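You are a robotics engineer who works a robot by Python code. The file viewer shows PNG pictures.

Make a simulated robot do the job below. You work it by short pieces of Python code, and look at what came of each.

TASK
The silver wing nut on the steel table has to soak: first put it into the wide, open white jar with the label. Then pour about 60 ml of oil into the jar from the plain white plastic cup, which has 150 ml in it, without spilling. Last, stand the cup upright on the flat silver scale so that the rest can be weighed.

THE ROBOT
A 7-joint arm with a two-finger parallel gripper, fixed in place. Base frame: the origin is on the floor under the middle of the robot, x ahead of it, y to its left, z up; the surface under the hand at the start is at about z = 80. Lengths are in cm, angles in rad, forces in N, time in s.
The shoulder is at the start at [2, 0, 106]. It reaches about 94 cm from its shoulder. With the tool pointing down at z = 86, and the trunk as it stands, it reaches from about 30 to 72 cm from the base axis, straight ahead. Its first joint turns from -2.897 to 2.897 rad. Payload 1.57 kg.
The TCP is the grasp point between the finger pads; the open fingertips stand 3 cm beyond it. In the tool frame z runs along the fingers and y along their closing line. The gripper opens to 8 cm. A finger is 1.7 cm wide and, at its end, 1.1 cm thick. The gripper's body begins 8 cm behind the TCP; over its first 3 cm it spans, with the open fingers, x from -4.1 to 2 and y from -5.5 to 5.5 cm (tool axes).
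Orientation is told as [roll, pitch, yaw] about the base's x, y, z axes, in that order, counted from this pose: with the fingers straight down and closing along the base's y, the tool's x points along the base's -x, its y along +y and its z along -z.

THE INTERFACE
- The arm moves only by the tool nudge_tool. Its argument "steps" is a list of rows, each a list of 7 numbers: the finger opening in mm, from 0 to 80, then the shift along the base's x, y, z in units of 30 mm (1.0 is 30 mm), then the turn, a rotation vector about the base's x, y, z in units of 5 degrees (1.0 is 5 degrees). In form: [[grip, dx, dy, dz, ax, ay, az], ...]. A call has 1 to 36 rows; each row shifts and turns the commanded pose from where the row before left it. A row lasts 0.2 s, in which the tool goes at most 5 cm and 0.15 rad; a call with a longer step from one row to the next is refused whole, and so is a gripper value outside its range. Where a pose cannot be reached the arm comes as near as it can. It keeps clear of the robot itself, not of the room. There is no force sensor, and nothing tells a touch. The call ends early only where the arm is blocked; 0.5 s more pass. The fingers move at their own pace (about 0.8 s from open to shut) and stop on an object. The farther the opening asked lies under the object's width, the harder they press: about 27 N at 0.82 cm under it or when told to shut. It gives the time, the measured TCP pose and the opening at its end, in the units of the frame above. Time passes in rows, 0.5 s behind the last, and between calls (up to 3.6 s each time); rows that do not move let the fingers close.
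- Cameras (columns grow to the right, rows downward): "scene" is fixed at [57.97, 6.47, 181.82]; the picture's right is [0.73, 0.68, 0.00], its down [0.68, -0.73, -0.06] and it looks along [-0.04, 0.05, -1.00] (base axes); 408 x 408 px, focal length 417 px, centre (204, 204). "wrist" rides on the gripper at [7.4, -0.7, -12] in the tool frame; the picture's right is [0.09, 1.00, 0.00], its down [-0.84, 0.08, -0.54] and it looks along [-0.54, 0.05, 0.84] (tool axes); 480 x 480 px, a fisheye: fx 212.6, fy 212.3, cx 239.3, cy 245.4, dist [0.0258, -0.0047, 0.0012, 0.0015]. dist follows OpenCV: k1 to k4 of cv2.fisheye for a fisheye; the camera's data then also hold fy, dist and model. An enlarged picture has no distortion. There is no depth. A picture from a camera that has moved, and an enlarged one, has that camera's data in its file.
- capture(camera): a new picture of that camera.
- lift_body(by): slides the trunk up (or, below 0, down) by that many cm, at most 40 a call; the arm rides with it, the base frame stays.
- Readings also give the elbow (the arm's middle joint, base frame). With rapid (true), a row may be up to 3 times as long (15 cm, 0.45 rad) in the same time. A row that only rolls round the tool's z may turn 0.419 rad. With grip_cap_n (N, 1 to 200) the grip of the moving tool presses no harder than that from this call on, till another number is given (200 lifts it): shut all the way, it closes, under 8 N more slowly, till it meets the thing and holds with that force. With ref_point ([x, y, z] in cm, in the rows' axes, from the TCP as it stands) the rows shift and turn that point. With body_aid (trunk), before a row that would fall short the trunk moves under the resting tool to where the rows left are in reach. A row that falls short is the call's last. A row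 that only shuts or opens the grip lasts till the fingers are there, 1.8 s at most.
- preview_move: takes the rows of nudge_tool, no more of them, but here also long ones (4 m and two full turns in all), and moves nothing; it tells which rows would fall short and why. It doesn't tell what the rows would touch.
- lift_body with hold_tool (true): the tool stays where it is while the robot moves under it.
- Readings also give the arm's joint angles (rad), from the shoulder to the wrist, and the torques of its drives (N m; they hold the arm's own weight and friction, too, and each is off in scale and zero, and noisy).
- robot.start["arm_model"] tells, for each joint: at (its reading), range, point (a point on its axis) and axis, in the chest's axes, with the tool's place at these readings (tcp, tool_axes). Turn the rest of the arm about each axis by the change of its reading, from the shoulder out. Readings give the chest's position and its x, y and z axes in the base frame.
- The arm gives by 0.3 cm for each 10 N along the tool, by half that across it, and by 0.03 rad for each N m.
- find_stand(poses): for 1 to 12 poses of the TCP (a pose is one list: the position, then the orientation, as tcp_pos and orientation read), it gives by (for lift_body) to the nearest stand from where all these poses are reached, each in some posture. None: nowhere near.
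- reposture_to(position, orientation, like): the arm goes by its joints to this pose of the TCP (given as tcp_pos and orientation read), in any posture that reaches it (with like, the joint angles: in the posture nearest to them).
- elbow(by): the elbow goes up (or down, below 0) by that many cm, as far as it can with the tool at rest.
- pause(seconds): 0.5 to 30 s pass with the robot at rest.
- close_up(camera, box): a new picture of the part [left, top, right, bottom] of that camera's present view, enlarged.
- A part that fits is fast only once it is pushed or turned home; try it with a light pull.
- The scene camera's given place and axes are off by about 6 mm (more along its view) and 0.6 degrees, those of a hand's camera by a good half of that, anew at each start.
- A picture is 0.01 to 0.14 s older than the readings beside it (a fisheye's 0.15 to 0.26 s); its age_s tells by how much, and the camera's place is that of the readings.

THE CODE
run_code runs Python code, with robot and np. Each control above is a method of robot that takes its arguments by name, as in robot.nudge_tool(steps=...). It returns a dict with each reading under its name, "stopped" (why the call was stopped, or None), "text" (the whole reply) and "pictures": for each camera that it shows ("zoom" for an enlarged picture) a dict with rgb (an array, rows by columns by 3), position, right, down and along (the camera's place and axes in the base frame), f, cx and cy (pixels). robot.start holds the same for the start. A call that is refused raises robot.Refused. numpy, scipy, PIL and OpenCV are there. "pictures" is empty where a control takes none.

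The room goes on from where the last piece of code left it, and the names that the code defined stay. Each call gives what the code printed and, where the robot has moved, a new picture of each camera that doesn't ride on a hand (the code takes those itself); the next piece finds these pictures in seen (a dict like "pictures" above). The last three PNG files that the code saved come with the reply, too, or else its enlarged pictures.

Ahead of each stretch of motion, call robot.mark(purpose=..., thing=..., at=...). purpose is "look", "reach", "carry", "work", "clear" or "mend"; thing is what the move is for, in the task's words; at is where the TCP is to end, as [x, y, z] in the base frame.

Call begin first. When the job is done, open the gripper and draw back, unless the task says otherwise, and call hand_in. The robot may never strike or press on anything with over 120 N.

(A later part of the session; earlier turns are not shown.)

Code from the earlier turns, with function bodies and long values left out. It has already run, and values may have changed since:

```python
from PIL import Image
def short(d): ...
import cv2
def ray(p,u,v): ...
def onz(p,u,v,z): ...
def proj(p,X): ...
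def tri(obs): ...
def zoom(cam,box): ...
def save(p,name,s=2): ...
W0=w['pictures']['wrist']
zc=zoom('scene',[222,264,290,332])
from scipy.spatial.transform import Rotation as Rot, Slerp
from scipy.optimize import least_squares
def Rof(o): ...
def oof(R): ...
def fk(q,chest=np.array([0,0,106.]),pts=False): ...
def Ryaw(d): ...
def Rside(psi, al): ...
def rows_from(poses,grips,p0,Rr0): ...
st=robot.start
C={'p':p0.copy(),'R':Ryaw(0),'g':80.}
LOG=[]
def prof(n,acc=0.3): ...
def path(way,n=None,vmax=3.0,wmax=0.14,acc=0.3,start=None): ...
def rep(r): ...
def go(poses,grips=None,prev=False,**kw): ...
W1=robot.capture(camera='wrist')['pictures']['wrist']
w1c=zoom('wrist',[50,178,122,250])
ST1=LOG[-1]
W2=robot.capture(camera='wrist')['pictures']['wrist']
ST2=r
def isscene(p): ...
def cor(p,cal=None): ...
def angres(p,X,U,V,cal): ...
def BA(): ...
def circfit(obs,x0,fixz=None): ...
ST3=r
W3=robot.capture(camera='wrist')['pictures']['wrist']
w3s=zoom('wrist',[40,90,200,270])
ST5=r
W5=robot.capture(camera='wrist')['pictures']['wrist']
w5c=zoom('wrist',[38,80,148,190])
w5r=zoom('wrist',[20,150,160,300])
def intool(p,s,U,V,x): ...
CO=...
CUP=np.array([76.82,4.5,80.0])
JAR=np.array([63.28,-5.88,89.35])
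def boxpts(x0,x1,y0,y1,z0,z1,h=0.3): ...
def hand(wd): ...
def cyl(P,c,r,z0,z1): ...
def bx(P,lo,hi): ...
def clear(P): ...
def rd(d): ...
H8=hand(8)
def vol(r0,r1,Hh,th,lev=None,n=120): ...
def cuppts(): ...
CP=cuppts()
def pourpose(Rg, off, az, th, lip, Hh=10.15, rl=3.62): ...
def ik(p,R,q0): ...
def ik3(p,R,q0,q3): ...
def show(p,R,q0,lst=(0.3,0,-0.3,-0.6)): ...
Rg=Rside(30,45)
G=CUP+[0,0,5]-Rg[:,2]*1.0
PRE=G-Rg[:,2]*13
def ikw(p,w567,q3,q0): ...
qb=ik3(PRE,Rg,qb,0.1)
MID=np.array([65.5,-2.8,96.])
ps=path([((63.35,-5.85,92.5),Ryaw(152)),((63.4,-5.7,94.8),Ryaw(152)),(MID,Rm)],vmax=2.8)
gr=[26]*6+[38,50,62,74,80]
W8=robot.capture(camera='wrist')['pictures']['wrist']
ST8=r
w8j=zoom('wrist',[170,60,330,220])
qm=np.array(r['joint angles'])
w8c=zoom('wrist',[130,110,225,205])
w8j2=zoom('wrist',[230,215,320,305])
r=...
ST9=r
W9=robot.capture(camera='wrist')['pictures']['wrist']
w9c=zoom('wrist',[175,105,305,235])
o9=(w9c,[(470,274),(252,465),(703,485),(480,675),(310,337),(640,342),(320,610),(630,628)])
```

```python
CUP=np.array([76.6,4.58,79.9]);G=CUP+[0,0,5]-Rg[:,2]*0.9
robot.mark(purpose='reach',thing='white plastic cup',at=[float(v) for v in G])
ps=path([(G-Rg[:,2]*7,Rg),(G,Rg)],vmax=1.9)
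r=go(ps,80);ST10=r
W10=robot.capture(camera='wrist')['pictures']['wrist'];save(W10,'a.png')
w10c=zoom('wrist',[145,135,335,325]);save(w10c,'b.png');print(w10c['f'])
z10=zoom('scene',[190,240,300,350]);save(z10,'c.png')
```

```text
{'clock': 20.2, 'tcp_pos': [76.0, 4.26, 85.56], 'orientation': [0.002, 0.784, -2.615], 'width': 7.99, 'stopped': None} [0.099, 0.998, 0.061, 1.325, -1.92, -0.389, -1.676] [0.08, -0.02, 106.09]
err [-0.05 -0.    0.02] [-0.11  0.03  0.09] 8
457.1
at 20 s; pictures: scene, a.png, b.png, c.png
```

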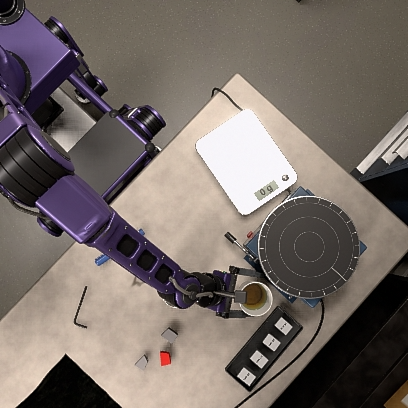

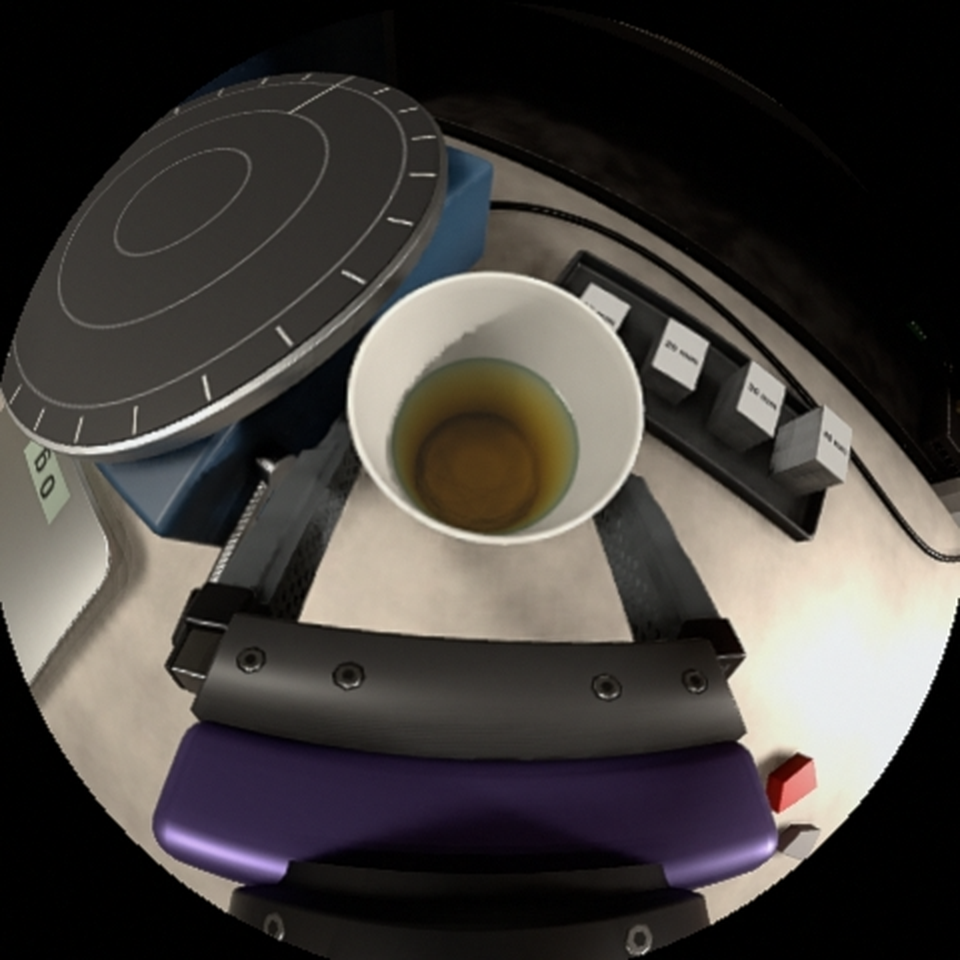

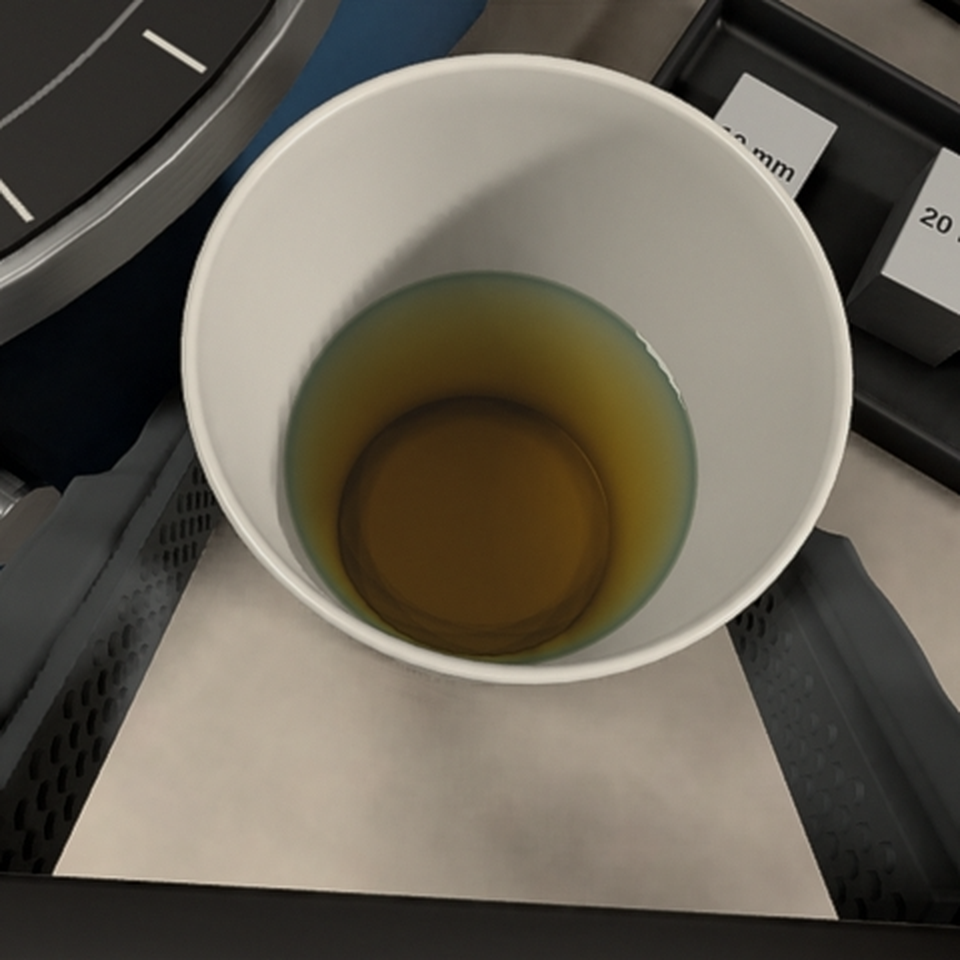

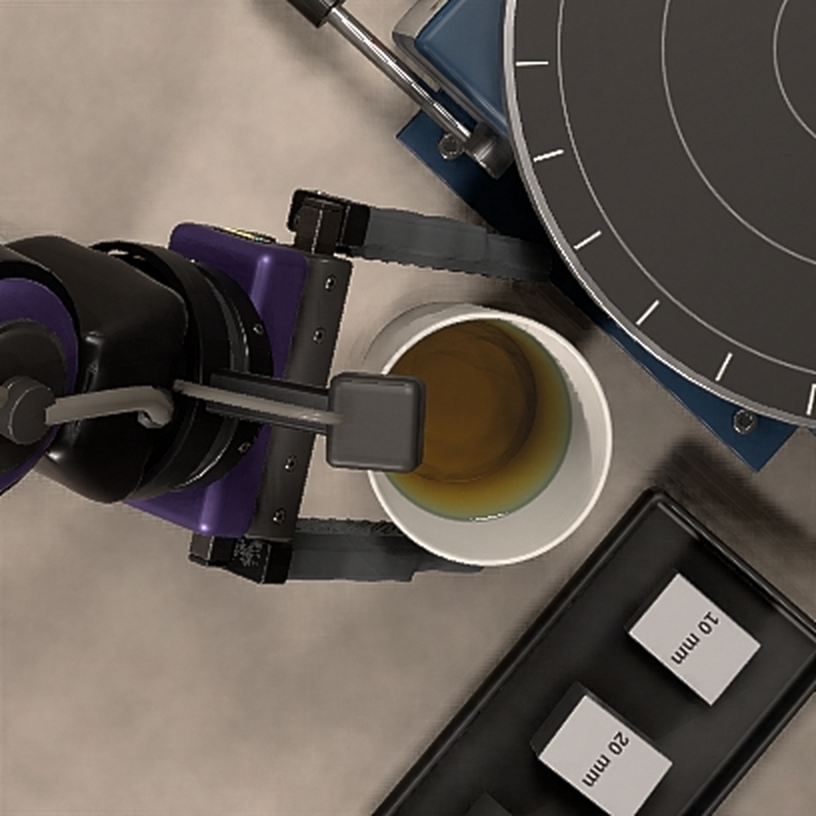

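```python
from scipy.ndimage import map_coordinates, gaussian_filter
def circ3(c,r,Q=np.eye(3),n=90):
    a=np.linspace(0,2*np.pi,n,endpoint=False);return np.array(c)+np.c_[r*np.cos(a),r*np.sin(a),0*a]@Q.T
def edges(img,uv,w=6,sign=-1,thr=3):
    t=np.roll(uv,-1,0)-np.roll(uv,1,0);nn=np.c_[t[:,1],-t[:,0]];nn/=np.linalg.norm(nn,axis=1)[:,None]
    if ((uv-uv.mean(0))*nn).sum()<0: nn=-nn
    s=np.arange(-w,w+.01,.25);out=[]
    for p_,n_ in zip(uv,nn):
        L=p_+s[:,None]*n_
        if L.min()<1 or L.max()>img.shape[0]-1: continue
        v=map_coordinates(img,[L[:,1]-.5,L[:,0]-.5],order=1);g=sign*np.gradient(v,.25);i=g.argmax()
        if g[i]>thr and 1<i<len(s)-2:
            k=slice(max(i-4,0),i+5);ww=np.maximum(g[k]-.5*g[i],0);out.append(p_+n_*(s[k]*ww).sum()/ww.sum())
    return np.array(out)
def gray(p): return gaussian_filter(p['rgb'].astype(float).mean(2),.7)
def blue(p): return gaussian_filter(p['rgb'][...,2].astype(float),.7)
def draw(p,sets,name):
    im=cv2.resize(p['rgb'],None,fx=2,fy=2,interpolation=cv2.INTER_CUBIC).copy()
    for uv,col in sets:
        for u,v in uv:
            if np.isfinite(u) and abs(u)<5000 and abs(v)<5000: cv2.circle(im,(int(u*2),int(v*2)),2,col,-1)
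    Image.fromarray(im).save(name)
o10=(w10c,[(500,54),(181,345),(854,385),(530,685),(270,145),(760,160),(275,580),(770,590)])
print(circfit([o9,o10],[77,4,90,3.7]))
print(circfit([(w9c,[(460,454),(305,575),(627,610),(360,490),(570,492)]),(w10c,[(487,270),(285,455),(698,470),(340,325),(640,335),(620,622),(335,595)])],[77,4,86,3.1]))
print(circfit([(w9c,[(455,583),(370,615),(545,620)]),(w10c,[(475,395),(338,525),(611,530),(478,656)])],[77,4,80,2.7]))
```

```text
(array([76.74,  4.65, 89.68,  3.71]), array([-0.04,  0.1 , -0.06,  0.01,  0.01, -0.07,  0.06, -0.04,  0.02,
       -0.06,  0.07, -0.03, -0.02,  0.07, -0.06,  0.05]))
(array([76.95,  4.72, 85.09,  3.27]), array([-0.03,  0.06, -0.11, -0.04, -0.07,  0.03, -0.04,  0.1 ,  0.04,
        0.07,  0.01, -0.02]))
(array([77.01,  4.73, 80.84,  2.78]), array([-0.01,  0.05, -0.03, -0.02, -0.  ,  0.05, -0.03]))
at 20 s; pictures: none, as the robot has not moved
```

```python
def ell_from(pts,n=90):
    P=np.array(pts,np.float32)/2;(cx,cy),(a,b),an=cv2.fitEllipse(P);t=np.linspace(0,2*np.pi,n,endpoint=False);an=np.radians(an)
    return np.c_[cx+a/2*np.cos(t)*np.cos(an)-b/2*np.sin(t)*np.sin(an),cy+a/2*np.cos(t)*np.sin(an)+b/2*np.sin(t)*np.cos(an)]
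def robust_ell(E,it=4):
    for k in range(it):
        el=ell_from(E*2,2000);d=np.array([np.linalg.norm(el-e,axis=1).min() for e in E]);E=E[d<max(.35,np.percentile(d,80))]
    return E
views=dict(zc=zc,w1c=w1c,w5c=w5c,w8c=w8c,w9c=w9c,w10c=w10c)
ED={}
def oilmask(p):
    a=p['rgb'].astype(float);return a
for n,p in views.items():
    q=cor(p);best=None
    c0={'zc':(76.8,4.48,90.1),'w1c':(76.8,4.48,90.1),'w5c':(76.8,4.48,90.1)}.get(n,(76.74,4.65,89.68))
    uv=proj(q,circ3(c0,3.69,n=120))
    seeds={'zc':CO[0][1]+[(262,280),(548,566)],'w10c':o10[1],'w9c':o9[1]}
    if n in seeds: uv=ell_from(seeds[n],120)
    E=robust_ell(edges(gray(p),uv,w=9 if n not in seeds else 4,thr=4))
    E=robust_ell(edges(gray(p),ell_from(E*2,120),w=2.5,thr=4),2)
    ED[n]={'rim':E}
oilseed={'zc':[(541,390),(380,555),(495,505),(262,507),(495,275),(218,410),(420,232)],'w1c':[(436,440),(470,525),(545,590),(635,625),(448,485),(590,612)],'w5c':[(518,660),(560,592),(555,750),(650,832),(527,620),(598,798)],'w9c':[(460,454),(305,575),(627,610),(360,490),(570,492),(612,550),(325,528)],'w10c':[(487,270),(285,455),(698,470),(340,325),(640,335),(620,622),(335,595),(560,652)]}
def inside(uv,E,m):
    el=ell_from(E*2,200).astype(np.float32);return np.array([cv2.pointPolygonTest(el,(float(u),float(v)),True)>m for u,v in uv])
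for n,p in views.items():
    if n in oilseed and n not in('w1c','w5c'): uv=ell_from(oilseed[n],120)
    else: uv=proj(cor(p),circ3((76.8,4.48,86.1) if n!='w8c' else (76.8,4.65,85.6),3.13,n=160))
    uv2=edges(blue(p),uv,w=7,sign=1,thr=6);ED[n]['oil']=uv2[inside(uv2,ED[n]['rim'],15 if n=='w10c' else 10)]
ims=[]
for n,p in views.items():
    draw(p,[(ED[n]['rim'],(255,0,0)),(ED[n]['oil'],(0,0,255))],'t.png');ims.append(np.array(Image.open('t.png').resize((520,520))))
Image.fromarray(np.vstack([np.hstack(ims[:3]),np.hstack(ims[3:])])).save('a.png')
```

```text
at 20 s; pictures: t.png, a.png
```

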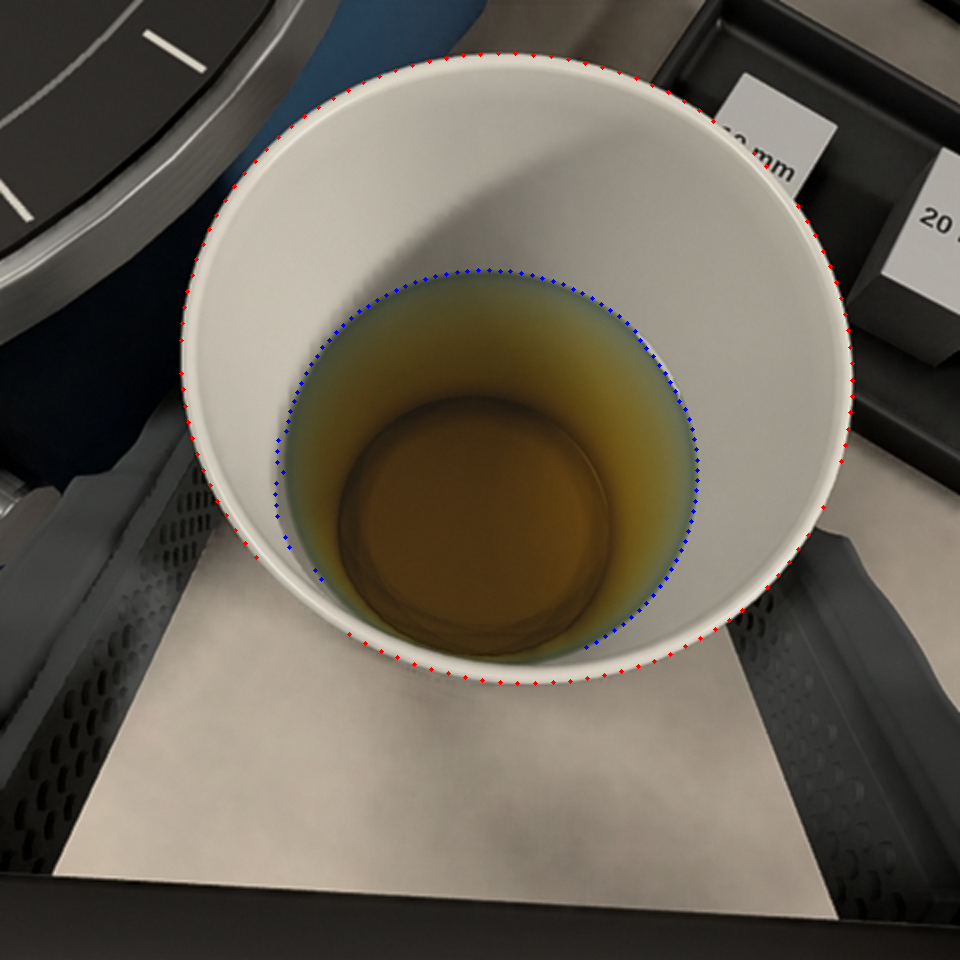

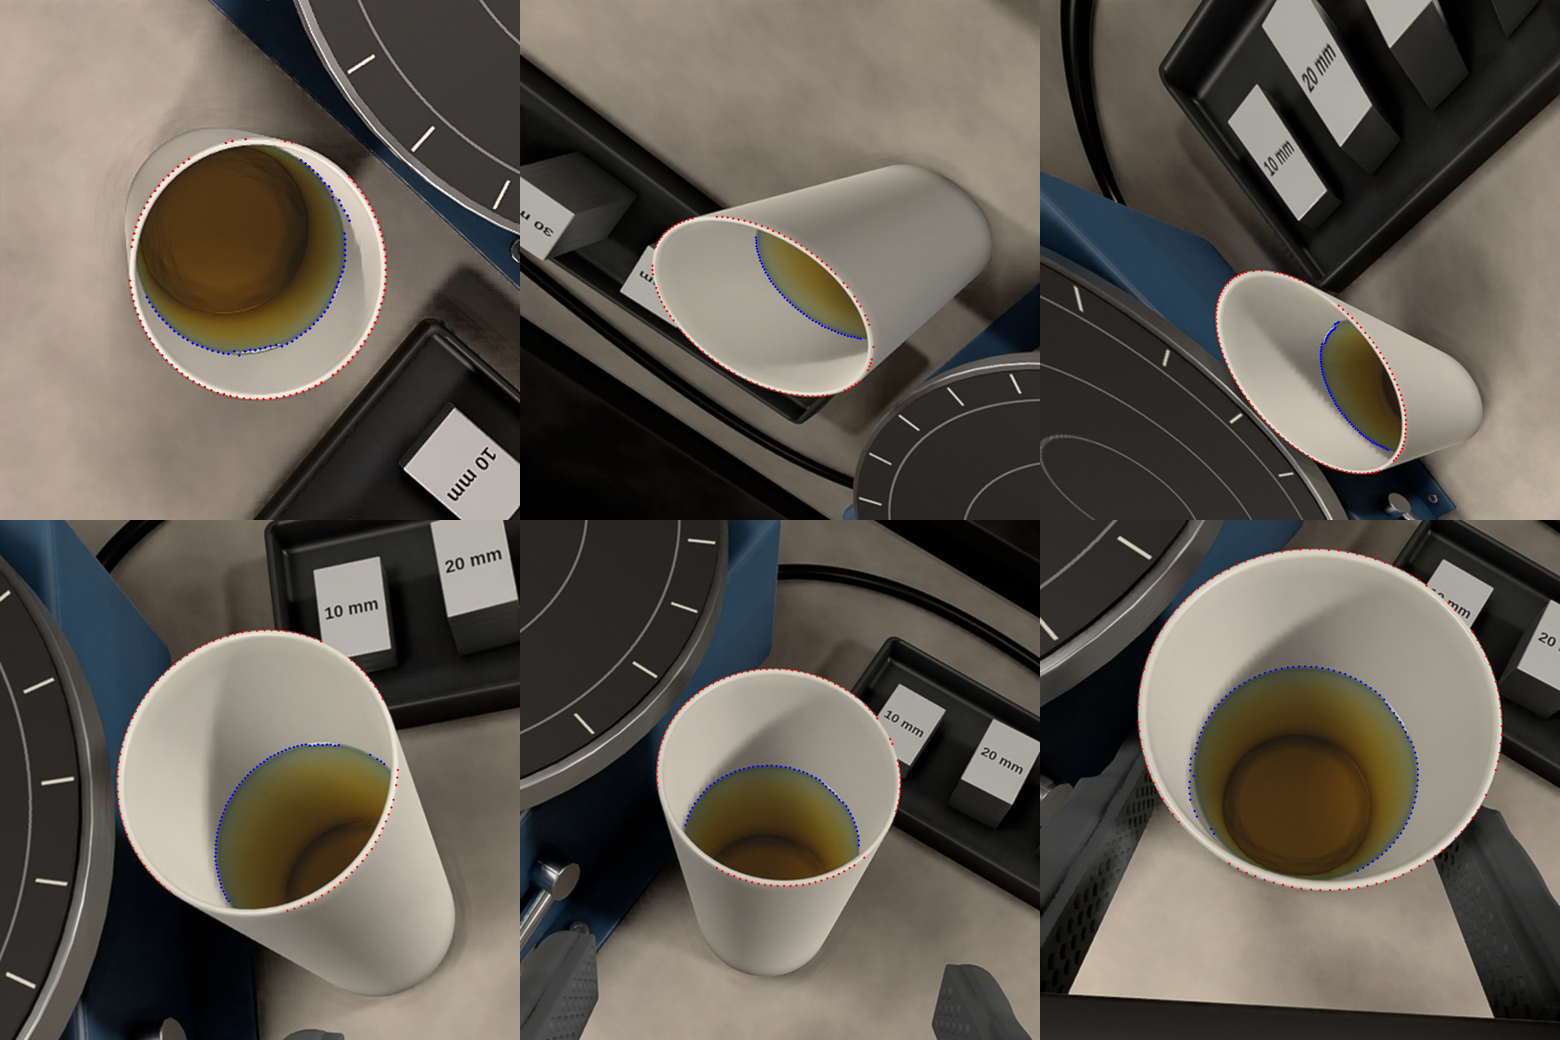

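```python
def rays(q,uv): return np.array([ray(q,u,v) for u,v in uv])
def rimres(o,D,c,Rm,a,Q=np.eye(3)):
    o=Q.T@(o-c);D=D@Q;t=-o[2]/D[:,2]
    for k in range(6):
        P=o+t[:,None]*D;rr=np.hypot(P[:,0],P[:,1]);Cc=np.c_[P[:,0]/rr*Rm,P[:,1]/rr*Rm,0*rr];t=((Cc-o)*D).sum(1)
    P=o+t[:,None]*D;d=np.linalg.norm(P-Cc,axis=1);P0=o+(-o[2]/D[:,2])[:,None]*D
    return d*np.sign(np.hypot(P0[:,0],P0[:,1])-Rm)-a
def linepts(p,A,B,sign):
    A=np.array(A)/2;B=np.array(B)/2;img=gray(p);d=(B-A)/np.linalg.norm(B-A);n_=np.array([d[1],-d[0]]);out=[];s=np.arange(-3,3.01,.25)
    for f in np.linspace(0,1,12):
        p_=A+(B-A)*f;L=p_+s[:,None]*n_;g=np.abs(np.gradient(map_coordinates(img,[L[:,1]-.5,L[:,0]-.5],order=1),.25));i=g.argmax()
        if g[i]>4: out.append(p_+n_*s[i])
    return np.array(out)
ED['w1c']['wall']=np.vstack([linepts(w1c,(380,385),(660,311),1),linepts(w1c,(660,675),(830,522),1)])
ED['w9c']['wall']=np.vstack([linepts(w9c,(272,550),(332,735),1),linepts(w9c,(668,595),(570,755),1)])
ED['w5c']['wall']=np.vstack([linepts(w5c,(570,559),(730,654),1),linepts(w5c,(670,852),(760,822),1)])
def camadj(p,d):
    q=cor(p);q['position']=q['position']+d[:3];M=Rot.from_rotvec(d[3:]).as_matrix()
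    for k in('right','down','along'): q[k]=M@q[k]
    return q
RAY={n:{k:rays(cor(views[n]),E) for k,E in ED[n].items()} for n in views}
def res(x,det=False):
    cx,cy,zr,Rm,a,zo,ro,rw,tp=x[:9];o=[[(a-.08)/.02]];dd={}
    for i,n in enumerate(views):
        d=x[9+6*i:15+6*i];o.append(d/[.2,.2,.2,.005,.005,.005]);pos=cor(views[n])['position']+d[:3];M=Rot.from_rotvec(d[3:]).as_matrix()
        r1=rimres(pos,RAY[n]['rim']@M.T,np.array([cx,cy,zr]),Rm,a)
        D=RAY[n]['oil']@M.T;P=pos+((zo-pos[2])/D[:,2])[:,None]*D;r2=np.hypot(P[:,0]-cx,P[:,1]-cy)-ro
        o+=[r1/.02,r2/.03];dd[n]=[np.median(abs(r1)),np.median(abs(r2))]
        if 'wall' in RAY[n]:
            D=RAY[n]['wall']@M.T;zz=np.linspace(78,92,500);t=(zz[None]-pos[2])/D[:,2:3]
            r3=(np.hypot(pos[0]+t*D[:,:1]-cx,pos[1]+t*D[:,1:2]-cy)-(rw+tp*(zz-zr))).min(1);o.append(r3/.02);dd[n].append(np.median(abs(r3)))
    return dd if det else np.concatenate(o)
s=least_squares(res,np.r_[76.75,4.55,90,3.6,.08,85.8,3.15,3.6,.085,np.zeros(36)],loss='cauchy');XF=s.x
print(np.round(XF[:9],3));print(np.round(XF[9:].reshape(6,6),3));print({k:np.round(v,3) for k,v in res(XF,True).items()})
cx,cy,zr,Rm,a,zo,ro,rw,tp=XF[:9]
for dep in(9.6,9.8,10.):
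    h=zo-(zr-dep);rb=ro-tp*h;print(dep,rb,np.pi*h/3*(rb*rb+rb*ro+ro*ro))
cc=np.array([cx,cy,zr])-XF[-6:-3];print('rim centre as hand sees it',cc,'lateral',(cc-np.array(ST10['tcp_pos']))@Rg[:,1], 'fwd',(cc-np.array(ST10['tcp_pos']))@[.866,.5,0])
```

```text
[ 7.6749e+01  4.4290e+00  9.0026e+01  3.7100e+00 -4.8000e-02  8.6008e+01
  3.1450e+00  3.6800e+00  8.2000e-02]
[[-0.185  0.169 -0.022 -0.002 -0.001  0.001]
 [ 0.379 -0.069  0.127 -0.     0.014 -0.001]
 [-0.033  0.154 -0.128 -0.007 -0.004  0.001]
 [ 0.001  0.071 -0.03  -0.003 -0.002  0.   ]
 [ 0.105 -0.254 -0.054  0.005 -0.008 -0.001]
 [-0.035 -0.177  0.217  0.001 -0.003 -0.   ]]
{'zc': array([0.004, 0.007]), 'w1c': array([0.004, 0.002, 0.006]), 'w5c': array([0.002, 0.006, 0.008]), 'w8c': array([0.003, 0.005]), 'w9c': array([0.003, 0.005, 0.006]), 'w10c': array([0.002, 0.005])}
9.6 2.6896290039292436 149.5040830255595
9.8 2.6733281111151723 154.02191279447766
10.0 2.6570272183011006 158.4849812922099
rim centre as hand sees it [76.78484361  4.60593202 89.80922478] lateral 0.09283589012181798 fwd 0.8526405731571207
at 20 s; pictures: none, as the robot has not moved
```

```python
r=go([(C['p'],C['R'])],0,grip_cap_n=12);ST11=r
w11c=zoom('wrist',[145,125,335,315]);save(w11c,'b.png')
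z11=zoom('scene',[190,240,300,350]);save(z11,'c.png')
```

```text
{'clock': 21.4, 'tcp_pos': [76.01, 4.28, 85.59], 'orientation': [0.004, 0.787, -2.616], 'width': 6.63, 'stopped': None} [0.099, 0.998, 0.061, 1.325, -1.918, -0.389, -1.677] [0.07, -0.02, 106.09]
err [-0.04  0.02  0.05] [-0.09 -0.16 -0.05] 1
at 21 s; pictures: scene, b.png, c.png
```

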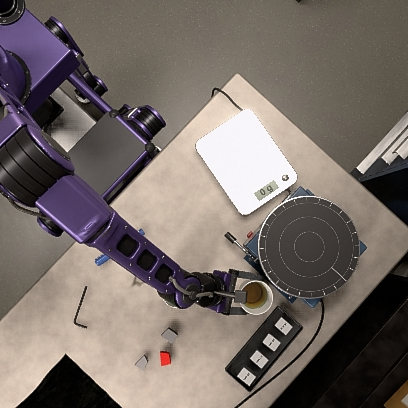

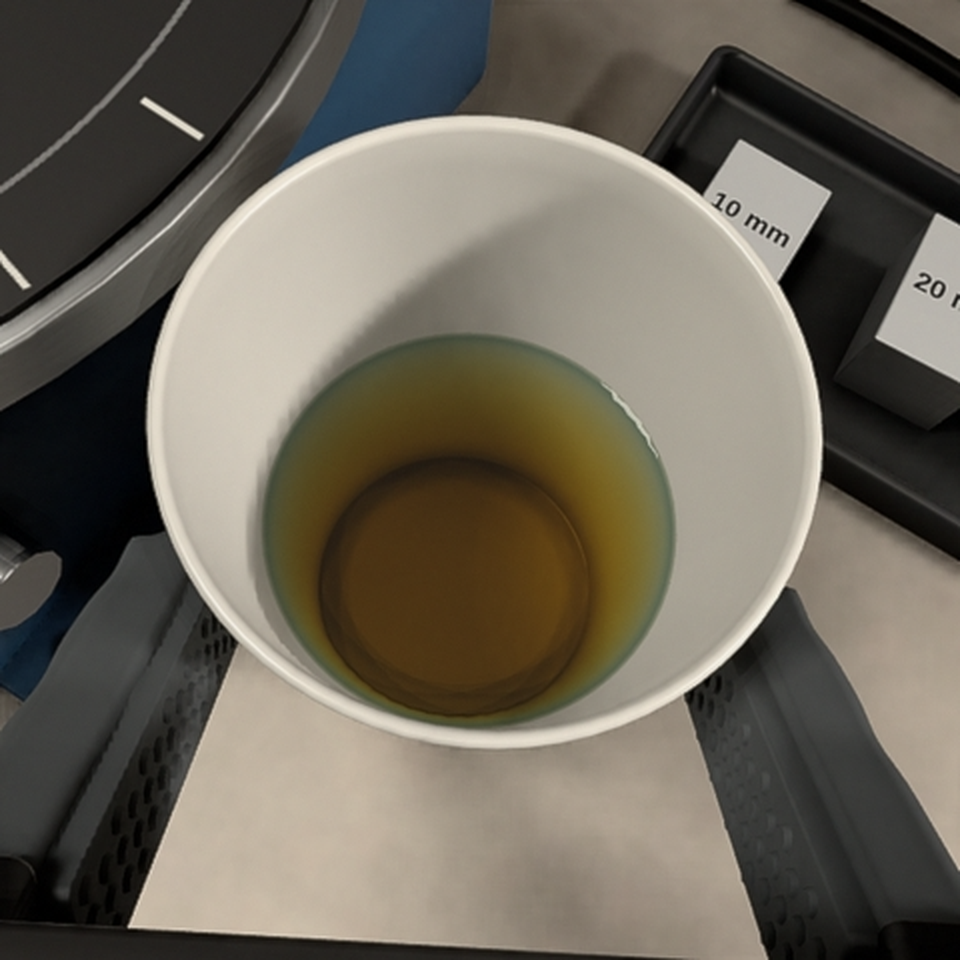

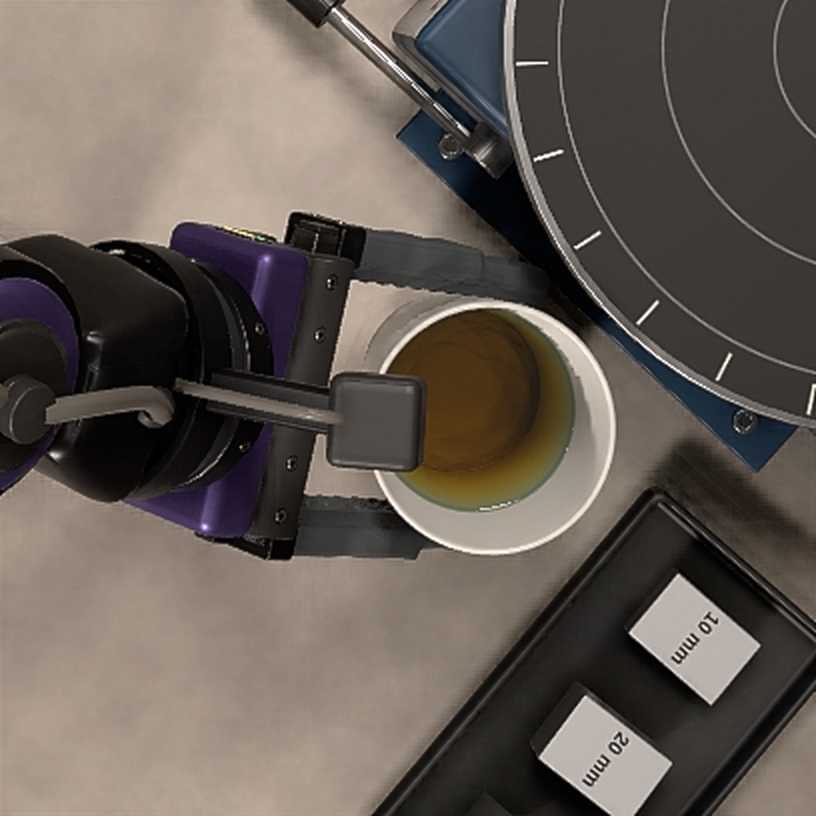

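```python
RI1=3.475;TP=0.082;HI=9.62;RI0=RI1-TP*HI;RO=3.665
def volplane(nrm,d):
    # cup frame, origin rim centre, z up along axis; liquid where nrm.X<d
    n=300;z=-HI+(np.arange(n)+.5)/n*HI;r=RI1+TP*z;s=max(np.hypot(nrm[0],nrm[1]),1e-6)
    x=np.clip((z*nrm[2]-d)/s/r,-1,1);return (r*r*(np.arccos(x)-x*np.sqrt(1-x*x))).sum()*HI/n
def conehit(o,D):
    A=D[:,0]**2+D[:,1]**2-(TP*D[:,2])**2;r0=RI1+TP*o[2];B=2*(o[0]*D[:,0]+o[1]*D[:,1]-r0*TP*D[:,2]);Cc=o[0]**2+o[1]**2-r0**2
    t=(-B+np.sqrt(np.maximum(B*B-4*A*Cc,0)))/(2*A);return o+t[:,None]*D
def oiledge(p,rimE):
    a=gaussian_filter(p['rgb'].astype(float),(.7,.7,0));m=np.zeros(a.shape[:2],np.uint8);cv2.fillPoly(m,[ell_from(rimE*2,200).astype(np.int32)],1);m=cv2.erode(m,np.ones((21,21),np.uint8))
    sat=(a.max(2)-a.min(2))/a.max(2);oil=((sat>.3)&(m>0)).astype(np.uint8);oil=cv2.morphologyEx(oil,cv2.MORPH_OPEN,np.ones((5,5),np.uint8))
    cs=cv2.findContours(oil,cv2.RETR_EXTERNAL,cv2.CHAIN_APPROX_NONE)[0];c=cv2.convexHull(max(cs,key=cv2.contourArea))[:,0].astype(float)
    c=np.vstack([c,c[:1]]);L=np.r_[0,np.cumsum(np.linalg.norm(np.diff(c,axis=0),axis=1))];t=np.linspace(0,L[-1],150,endpoint=False);uv=np.c_[np.interp(t,L,c[:,0]),np.interp(t,L,c[:,1])]+.5
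    uv=gaussian_filter(uv,(1.5,0),mode='wrap');cen=uv.mean(0);uv=uv+(uv-cen)/np.linalg.norm(uv-cen,axis=1)[:,None]*5
    E=edges(gaussian_filter(p['rgb'][...,0].astype(float),.7),uv,w=9,sign=1,thr=5)
    return E[inside(E,rimE,14)]
def measure(p,s,rimseed,name='a.png',Q0=None,oil=None):
    q=cor(p);R=Rof(s['orientation']);t=np.array(s['tcp_pos'])
    E=robust_ell(edges(gray(p),rimseed,w=7,thr=2.5));E=robust_ell(edges(gray(p),ell_from(E*2,140),w=2.5,thr=2.5),2)
    O=oiledge(p,E) if oil is None else oil
    o=R.T@(q['position']-t);Dr=rays(q,E)@R;Do=rays(q,O)@R;up=R[2]
    Qn=Rg.T if Q0 is None else Q0
    def f(x,det=False):
        Q=Rot.from_rotvec(Qn@[x[3],x[4],0]).as_matrix()@Qn;oc=Q.T@(o-x[:3]);D=Dr@Q;P=oc+(-oc[2]/D[:,2])[:,None]*D
        Po=conehit(oc,Do@Q);nr=Q.T@up;r1=np.hypot(P[:,0],P[:,1])-RO;r2=Po@nr-x[5]
        return (Q,nr,r1,r2,Po) if det else np.r_[r1/.01,r2/.08]
    x0=np.r_[Rg.T@[.74,.43,4.3],0,0,-3];x0[5]=np.median(f(x0,True)[3])+x0[5]
    sol=least_squares(f,x0,loss='cauchy');x=sol.x;Q,nr,r1,r2,Po=f(x,True)
    V=volplane(nr,x[5]);ax=R@Q[:,2]
    draw(p,[(E,(255,0,0)),(O[abs(r2)<.15],(0,0,255)),(O[abs(r2)>=.15],(255,0,255))],name)
    print('rim in tool',np.round(x[:3],2),'tilt in hand',np.round(np.degrees(x[3:5]),2),'axis',np.round(ax,3),'tilt',round(np.degrees(np.arccos(ax[2])),2),'V',round(V,1),'res',np.round([np.median(abs(r1)),np.median(abs(r2))],3),'head over lip',round(x[5]+RI1*np.hypot(*nr[:2]),2),'rim world',np.round(t+R@x[:3],2))
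    return dict(c=x[:3],Q=Q,V=V,E=E,O=O,d=x[5],nr=nr)
m10=measure(w10c,ST10,ell_from(o10[1],140),'a.png')
m11=measure(w11c,ST11,ell_from([(470,115),(147,410),(823,445),(500,749),(235,205),(730,215),(240,645),(740,650)],140),'b.png')
for th in range(46,70,2): print(th,round(vol(RI0,RI1,HI,np.radians(th)),1),end='; ')
```

```text
rim in tool [ 3.57  0.09 -2.4 ] tilt in hand [0.01 0.2 ] axis [0.004 0.002 1.   ] tilt 0.25 V 150.1 res [0.002 0.018] head over lip -4.0 rim world [76.76  4.6  89.78]
rim in tool [ 3.59 -0.25 -2.64] tilt in hand [-0.2   0.23] axis [0.001 0.005 1.   ] tilt 0.3 V 149.4 res [0.002 0.028] head over lip -4.01 rim world [76.45  4.84 90.  ]
46 167.6; 48 160.0; 50 151.8; 52 143.2; 54 133.9; 56 123.9; 58 113.2; 60 102.0; 62 90.8; 64 79.8; 66 69.2; 68 59.0;
at 21 s; pictures: a.png, b.png
```

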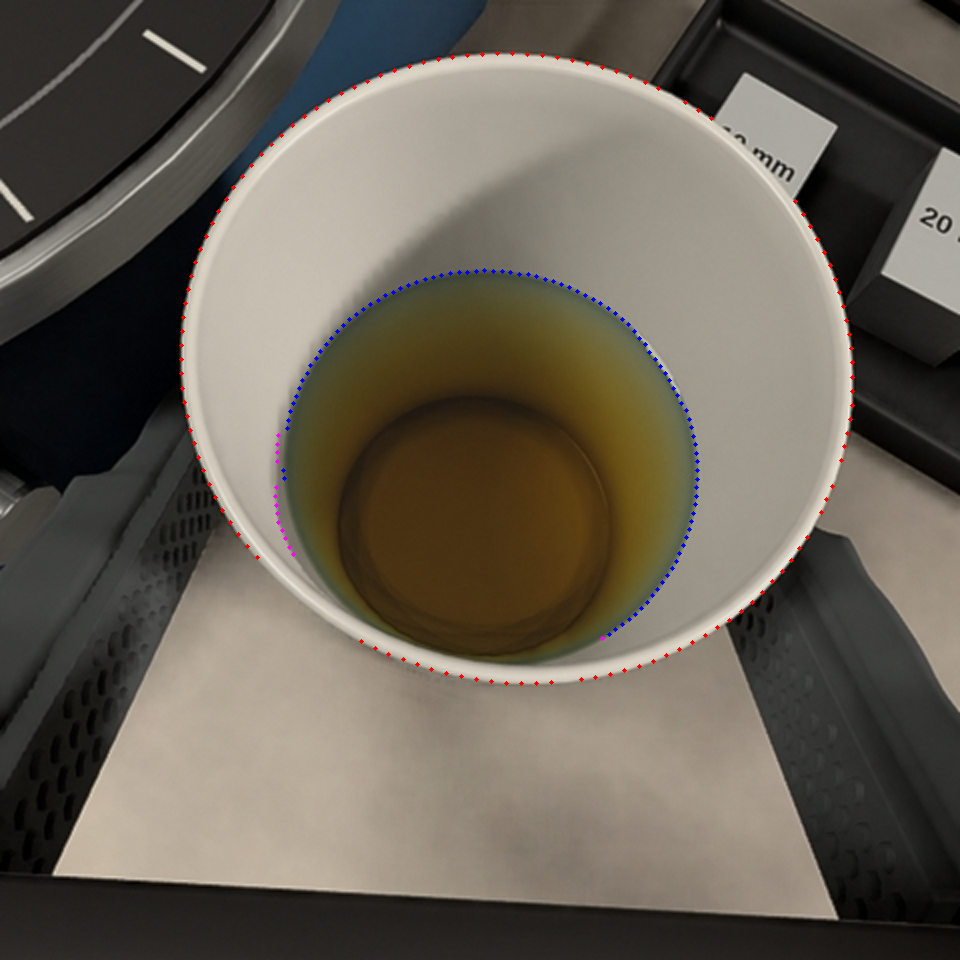

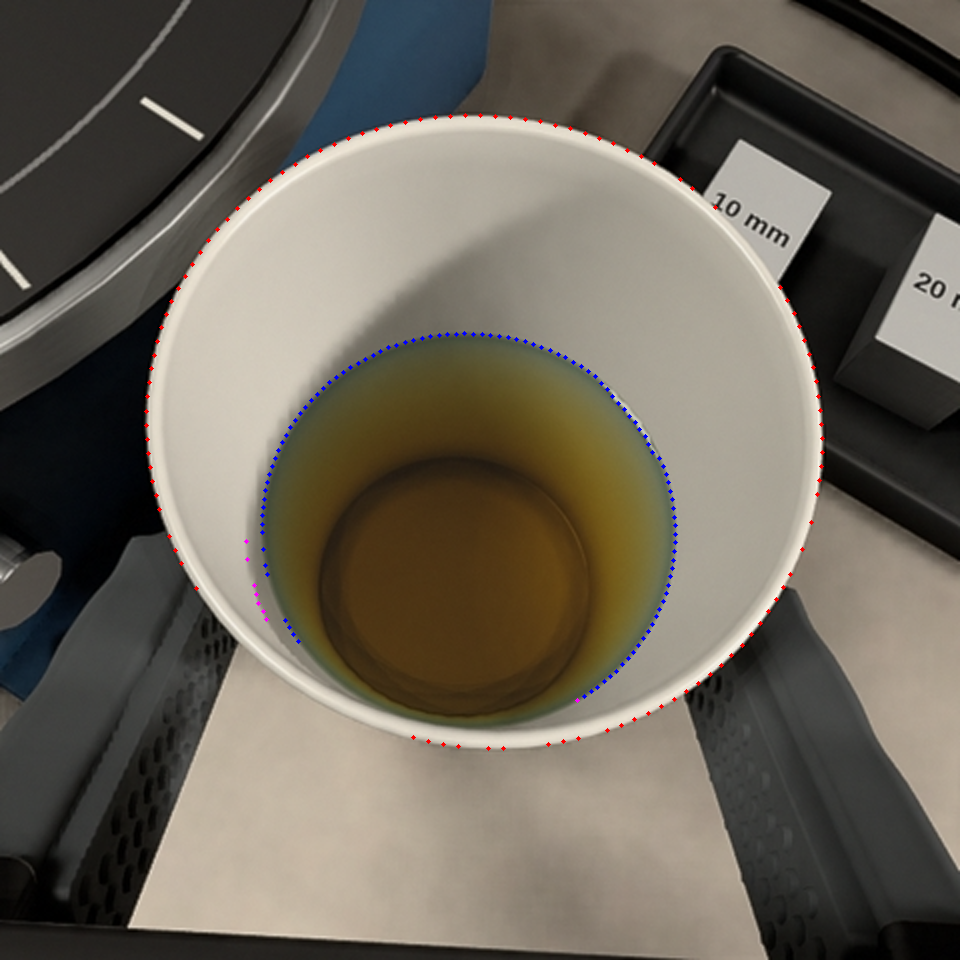

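```python
M=m11;JAR=np.array([63.25,-5.86,89.35]);PHI=-55;AZ=30+PHI;EV=np.array([np.cos(np.radians(AZ)),np.sin(np.radians(AZ)),0]);AX=np.cross([0,0,1],EV)
def upright(M,psi=30):
    R=Rside(psi,45);a=R@M['Q'][:,2];v=np.cross(a,[0,0,1]);return Rot.from_rotvec(v/np.linalg.norm(v)*np.arccos(a[2])).as_matrix()@R
def pp_(th,h,back=0.8,M_=None):
    M_=M_ or M;Ru=upright(M_);Qw=Rot.from_rotvec(AX*np.radians(th)).as_matrix();R=Qw@Ru
    lip=JAR-back*EV+[0,0,h];return lip-Qw@(EV*3.6)-R@M_['c'],R
H663=hand(6.63);H663=H663[~((H663[:,0]<-4.3)&(H663[:,2]>-13.1)&(abs(H663[:,1])<2.1))]
def cupin(M_): return (CP-[0,0,10.15])*[1,1,10.03/10.15]@M_['Q'].T+M_['c']
def chk(poses,every=1):
    for i,(p,R) in enumerate(poses):
        if i%every and i!=len(poses)-1: continue
        a=clear(H663@R.T+p);b=clear(cupin(M)@R.T+p);ax=R@M['Q'][:,2]
        print(i,np.round(p,1),'tilt',round(np.degrees(np.arccos(min(1,ax[2]))),1),'hand',min(a,key=a.get),round(min(a.values()),1),'cup',min(b,key=b.get),round(min(b.values()),1))
for th in(10,20,30,40,46,50,54,58,62,65):
    for h in np.arange(1,13,.1):
        p,R=pp_(th,h)
        if min(clear(H663@R.T+p)['jar'],clear(cupin(M)@R.T+p)['jar'])>0.9: break
    print(th,round(h,1),end='; ')
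print()
Ru=upright(M)
way=[(C['p']+[-.5,-.7,4],Ru),(C['p']+[-4,-1.6,10.3],Ru),(np.array([63.5,0,97.3]),Ru),pp_(15,10.3,2.2),pp_(32,7.2,1.2),pp_(46,5.0)]
psA=path(way,vmax=2.0,wmax=0.09,acc=0.22);chk(psA);print(go(psA,prev=True))
```

```text
10 10.7; 20 8.7; 30 7.4; 40 6.5; 46 6.1; 50 5.5; 54 3.9; 58 3.1; 62 2.4; 65 2.2; 
0 [76.   4.2 85.8] tilt 0.3 hand disc 1.5 cup table 0.1
1 [76.   4.1 86.5] tilt 0.2 hand disc 1.5 cup table 0.8
2 [75.9  3.9 87.5] tilt 0.2 hand disc 1.0 cup disc 1.8
3 [75.7  3.7 88.9] tilt 0.1 hand disc 0.9 cup disc 2.2
4 [75.3  3.4 90.5] tilt 0.0 hand disc 1.2 cup disc 2.6
5 [74.6  3.2 92.3] tilt 0.0 hand disc 2.2 cup disc 3.0
6 [73.7  3.  94.1] tilt 0.0 hand disc 3.6 cup disc 3.5
7 [72.7  2.8 95.4] tilt 0.0 hand disc 4.9 cup disc 4.1
8 [71.5  2.5 96. ] tilt 0.0 hand disc 5.9 cup disc 4.9
9 [70.   2.1 96.5] tilt 0.0 hand disc 7.0 cup jar 4.8
10 [68.3  1.6 96.8] tilt 0.0 hand jar 7.5 cup jar 3.7
11 [66.5  1.  97.1] tilt 0.0 hand jar 6.4 cup jar 2.7
12 [64.6  0.4 97.3] tilt 0.0 hand jar 5.6 cup jar 2.3
13 [62.9 -0.2 97.3] tilt 1.1 hand jar 5.1 cup jar 2.2
14 [61.  -1.2 97.2] tilt 4.5 hand jar 4.7 cup jar 1.9
15 [58.9 -2.2 97. ] tilt 7.9 hand jar 4.2 cup jar 1.6
16 [57.3 -3.1 96.7] tilt 11.4 hand jar 3.7 cup jar 1.6
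17 [56.6 -3.5 96.4] tilt 14.8 hand jar 3.2 cup jar 2.0
18 [56.7 -3.6 96. ] tilt 19.3 hand jar 2.6 cup jar 2.2
19 [56.7 -3.6 95.6] tilt 23.9 hand jar 1.9 cup jar 2.3
20 [56.8 -3.6 95.1] tilt 28.4 hand jar 1.4 cup jar 2.2
21 [56.9 -3.6 94.7] tilt 33.0 hand jar 1.0 cup jar 2.2
22 [56.9 -3.6 94.5] tilt 37.2 hand jar 0.6 cup jar 2.1
23 [56.9 -3.7 94.2] tilt 40.8 hand jar 0.3 cup jar 2.0
24 [57.  -3.7 94.1] tilt 43.6 hand jar 0.3 cup jar 2.0
25 [57.  -3.7 94. ] tilt 45.4 hand jar 0.4 cup jar 1.9
26 [57.  -3.7 94. ] tilt 46.0 hand jar 0.4 cup jar 1.9
every row is in reach
at 21 s; pictures: scene
```

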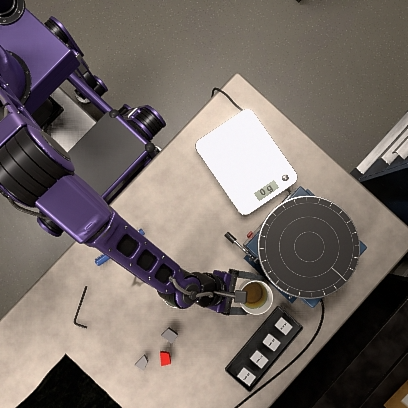

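```python
def setpour(psi,phi):
    global PSI,AZ,EV,AX
    PSI=psi;AZ=psi+phi;EV=np.array([np.cos(np.radians(AZ)),np.sin(np.radians(AZ)),0]);AX=np.cross([0,0,1],EV)
def pp_(th,h,back=1.0,M_=None):
    M_=M_ or M;Ru=upright(M_,PSI);Qw=Rot.from_rotvec(AX*np.radians(th)).as_matrix();R=Qw@Ru
    lip=JAR-back*EV+[0,0,h];return lip-Qw@(EV*3.6)-R@M_['c'],R
for psi,phi in((30,-45),(38,-45),(38,-40),(40,-35)):
    setpour(psi,phi);out=[]
    for th in(20,30,40,46,50,54,58,62,65):
        for h in np.arange(1,13,.1):
            p,R=pp_(th,h)
            if min(clear(H663@R.T+p)['jar'],clear(cupin(M)@R.T+p)['jar'])>0.9: break
        out.append((th,round(float(h),1)))
    print(psi,phi,out)
    for th in(45,65): print(np.round(ik3(*pp_(th,3),np.array([.28,.9,0,1.2,-2.5,-1.4,-.8]),0.1),2))
```

```text
30 -45 [(20, 8.3), (30, 6.9), (40, 6.1), (46, 4.3), (50, 3.6), (54, 2.9), (58, 2.6), (62, 2.3), (65, 2.2)]
[ 0.36  0.75  0.1   1.48 -2.63 -1.14 -0.86]
[ 0.34  0.94  0.1   1.13 -2.7  -1.58 -0.59]
38 -45 [(20, 8.3), (30, 6.9), (40, 6.1), (46, 4.3), (50, 3.6), (54, 2.9), (58, 2.6), (62, 2.3), (65, 2.2)]
[ 0.36  0.8   0.1   1.4  -2.69 -1.23 -0.94]
[ 0.33  0.99  0.1   1.02 -2.76 -1.68 -0.67]
38 -40 [(20, 8.3), (30, 6.7), (40, 5.5), (46, 3.8), (50, 3.2), (54, 2.9), (58, 2.6), (62, 2.3), (65, 2.2)]
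[ 0.35  0.79  0.1   1.39 -2.76 -1.23 -0.92]
[ 0.31  0.99  0.1   0.99 -2.84 -1.7  -0.65]
40 -35 [(20, 8.3), (30, 6.4), (40, 4.2), (46, 3.6), (50, 3.2), (54, 2.9), (58, 2.6), (62, 2.3), (65, 2.2)]
[ 0.34  0.79  0.1   1.36 -2.83 -1.24 -0.92]
[ 0.28  1.    0.1   0.95 -2.94 -1.72 -0.68]
at 21 s; pictures: none, as the robot has not moved
```

```python
setpour(25,-45)
way=[(C['p']+[-.5,-.9,3.5],Ru),(C['p']+[-3.5,-1.8,10.0],Ru),(np.array([63.5,-0.3,97.1]),upright(M,27)),pp_(15,10.2,2.4),pp_(32,7.3,1.4),pp_(46,4.7)]
psA=path(way,vmax=2.0,wmax=0.09,acc=0.22);chk(psA);print(go(psA+[pp_(55,3),pp_(66,2.4)],prev=True))
```

```text
0 [76.   4.2 85.8] tilt 0.3 hand disc 1.5 cup table 0.1
1 [76.   4.  86.4] tilt 0.2 hand disc 1.6 cup table 0.7
2 [75.9  3.7 87.4] tilt 0.1 hand disc 1.3 cup table 1.7
3 [75.6  3.4 88.6] tilt 0.0 hand disc 1.1 cup disc 2.4
4 [75.3  3.2 90.2] tilt 0.0 hand disc 1.4 cup disc 2.8
5 [74.7  3.  92.1] tilt 0.0 hand disc 2.2 cup disc 3.2
6 [73.9  2.8 93.8] tilt 0.0 hand disc 3.6 cup disc 3.7
7 [73.   2.6 95.2] tilt 0.0 hand disc 4.8 cup disc 4.2
8 [72.   2.3 95.8] tilt 0.0 hand disc 5.7 cup disc 4.8
9 [70.6  1.9 96.2] tilt 0.0 hand disc 6.7 cup jar 5.0
10 [69.   1.4 96.6] tilt 0.0 hand jar 7.6 cup jar 3.8
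11 [67.1  0.9 96.9] tilt 0.0 hand jar 6.5 cup jar 2.7
12 [65.3  0.3 97. ] tilt 0.0 hand jar 5.5 cup jar 2.1
13 [63.6 -0.3 97.1] tilt 0.0 hand jar 5.0 cup jar 2.1
14 [61.8 -1.  97.1] tilt 3.0 hand jar 4.7 cup jar 1.9
15 [59.8 -2.  96.9] tilt 6.1 hand jar 4.4 cup jar 1.6
16 [57.9 -3.  96.7] tilt 9.3 hand jar 3.9 cup jar 1.3
17 [56.6 -3.7 96.5] tilt 12.4 hand jar 3.5 cup jar 1.7
18 [56.2 -4.  96.2] tilt 15.8 hand jar 3.2 cup jar 2.2
19 [56.2 -4.  95.9] tilt 20.3 hand jar 2.8 cup jar 2.4
20 [56.3 -4.  95.6] tilt 24.8 hand jar 2.4 cup jar 2.5
21 [56.4 -4.  95.2] tilt 29.2 hand jar 1.9 cup jar 2.4
22 [56.4 -4.1 94.8] tilt 33.6 hand jar 1.4 cup jar 2.4
23 [56.5 -4.1 94.5] tilt 37.7 hand jar 1.0 cup jar 2.2
24 [56.5 -4.1 94.2] tilt 41.1 hand jar 0.8 cup jar 2.1
25 [56.6 -4.1 94. ] tilt 43.8 hand jar 0.9 cup jar 1.9
26 [56.6 -4.1 93.8] tilt 45.4 hand jar 1.0 cup jar 1.8
27 [56.6 -4.1 93.8] tilt 46.0 hand jar 1.1 cup jar 1.8
every row is in reach
at 21 s; pictures: scene
```

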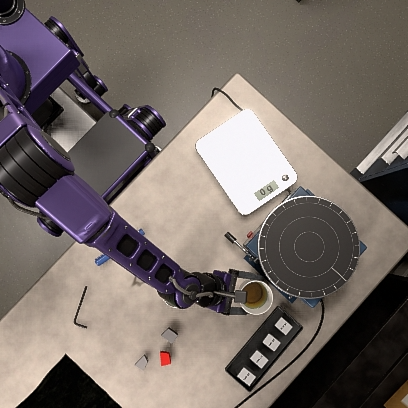

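```python
robot.mark(purpose='carry',thing='white plastic cup to the jar',at=[float(v) for v in pp_(45,4.9)[0]])
ps=path([(C['p']+[-.5,-.9,3.5],Ru),(C['p']+[-3.5,-1.8,10.3],Ru)],vmax=2.0,acc=0.35)
r=go(ps,0);ST12=r
BOX=[145,125,335,315]
w12=zoom('wrist',BOX);m12=measure(w12,r,ell_from(m11['E']*2,140),'a.png')
```

```text
{'clock': 23.3, 'tcp_pos': [72.54, 2.51, 95.82], 'orientation': [0.004, 0.785, -2.613], 'width': 6.63, 'stopped': None} [0.093, 0.744, -0.007, 1.48, -2.037, -0.483, -1.522] [0.08, -0.01, 106.14]
err [-0.01  0.05 -0.02] [-0.35  0.17  0.12] 7
rim in tool [ 3.87 -0.19 -2.65] tilt in hand [0.1  0.38] axis [0.006 0.001 1.   ] tilt 0.32 V 150.9 res [0.002 0.049] head over lip -3.97 rim world [ 73.19   3.12 100.43]
at 23 s; pictures: scene, a.png
```

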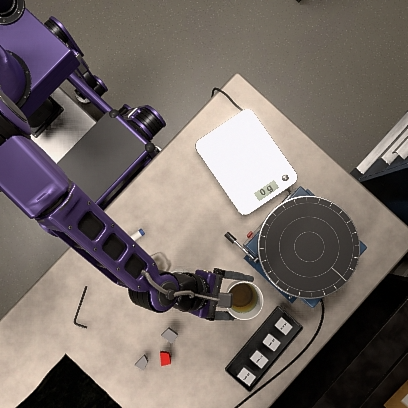

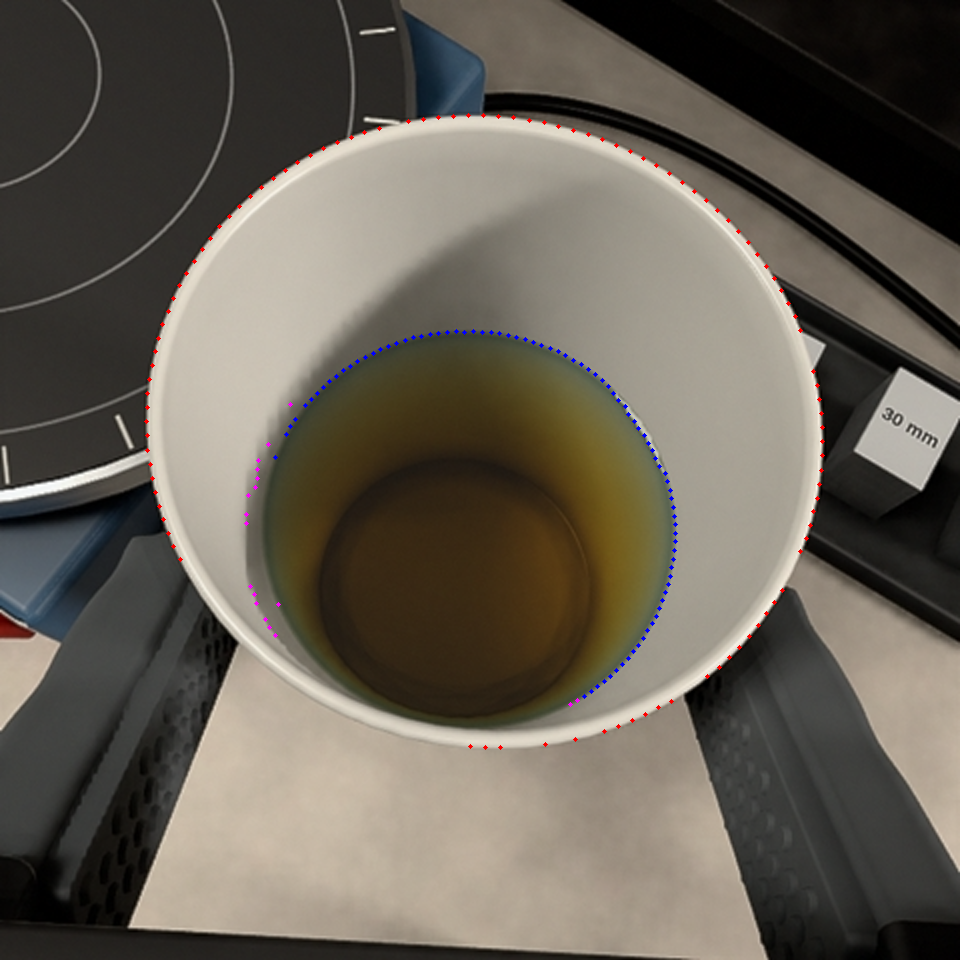

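```python
for p,s in((W0,st),(W1,ST1),(W2,ST2),(W3,ST3),(W5,ST5),(W8,ST8),(W9,ST9),(W10,ST10),(w10c,ST10),(w11c,ST11),(w12,ST12)):
    R=Rof(s['orientation']);print(np.round(R.T@(p['position']-np.array(s['tcp_pos'])),2),np.round(R.T@p['along'],4),np.round(R.T@p['right'],4),p['f'],p['cx'],p['cy'])
w12b=zoom('wrist',BOX);print(w12b['position'],w12['position'])
```

```text
[  7.42  -0.62 -12.  ] [-0.5391  0.0502  0.8408] [ 0.0907  0.9959 -0.0013] 212.6 239.3 245.4
[  7.36  -0.55 -11.91] [-0.5401  0.0511  0.84  ] [9.440e-02 9.955e-01 2.000e-04] 212.6 239.3 245.4
[  7.12  -0.72 -12.03] [-0.5384  0.0476  0.8414] [0.0904 0.9959 0.0014] 212.6 239.3 245.4
[  7.15  -0.8  -12.19] [-0.5382  0.0498  0.8413] [ 0.0898  0.996  -0.0015] 212.6 239.3 245.4
[  7.17  -0.7  -12.15] [-0.5397  0.0506  0.8403] [ 9.240e-02  9.957e-01 -5.000e-04] 212.6 239.3 245.4
[  7.37  -0.8  -11.93] [-0.5408  0.0519  0.8395] [ 0.0919  0.9958 -0.0024] 212.6 239.3 245.4
[  7.38  -0.86 -12.09] [-0.5416  0.0504  0.8392] [ 9.180e-02  9.958e-01 -4.000e-04] 212.6 239.3 245.4
[  7.01  -0.85 -12.04] [-0.5383  0.05    0.8412] [9.330e-02 9.956e-01 4.000e-04] 212.6 239.3 245.4
[  7.01  -0.85 -12.04] [-0.5383  0.05    0.8412] [9.330e-02 9.956e-01 4.000e-04] 457.1 237.8 283.5
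[  7.03  -0.82 -12.03] [-0.5401  0.0484  0.8401] [0.094  0.9955 0.003 ] 447.9 237.8 311.0
[  7.29  -0.78 -12.04] [-0.539   0.0491  0.8409] [9.180e-02 9.958e-01 7.000e-04] 447.9 237.8 311.0
[ 69.23   1.54 109.49] [ 69.23   1.54 109.49]
at 23 s; pictures: 095_zoom.png
```

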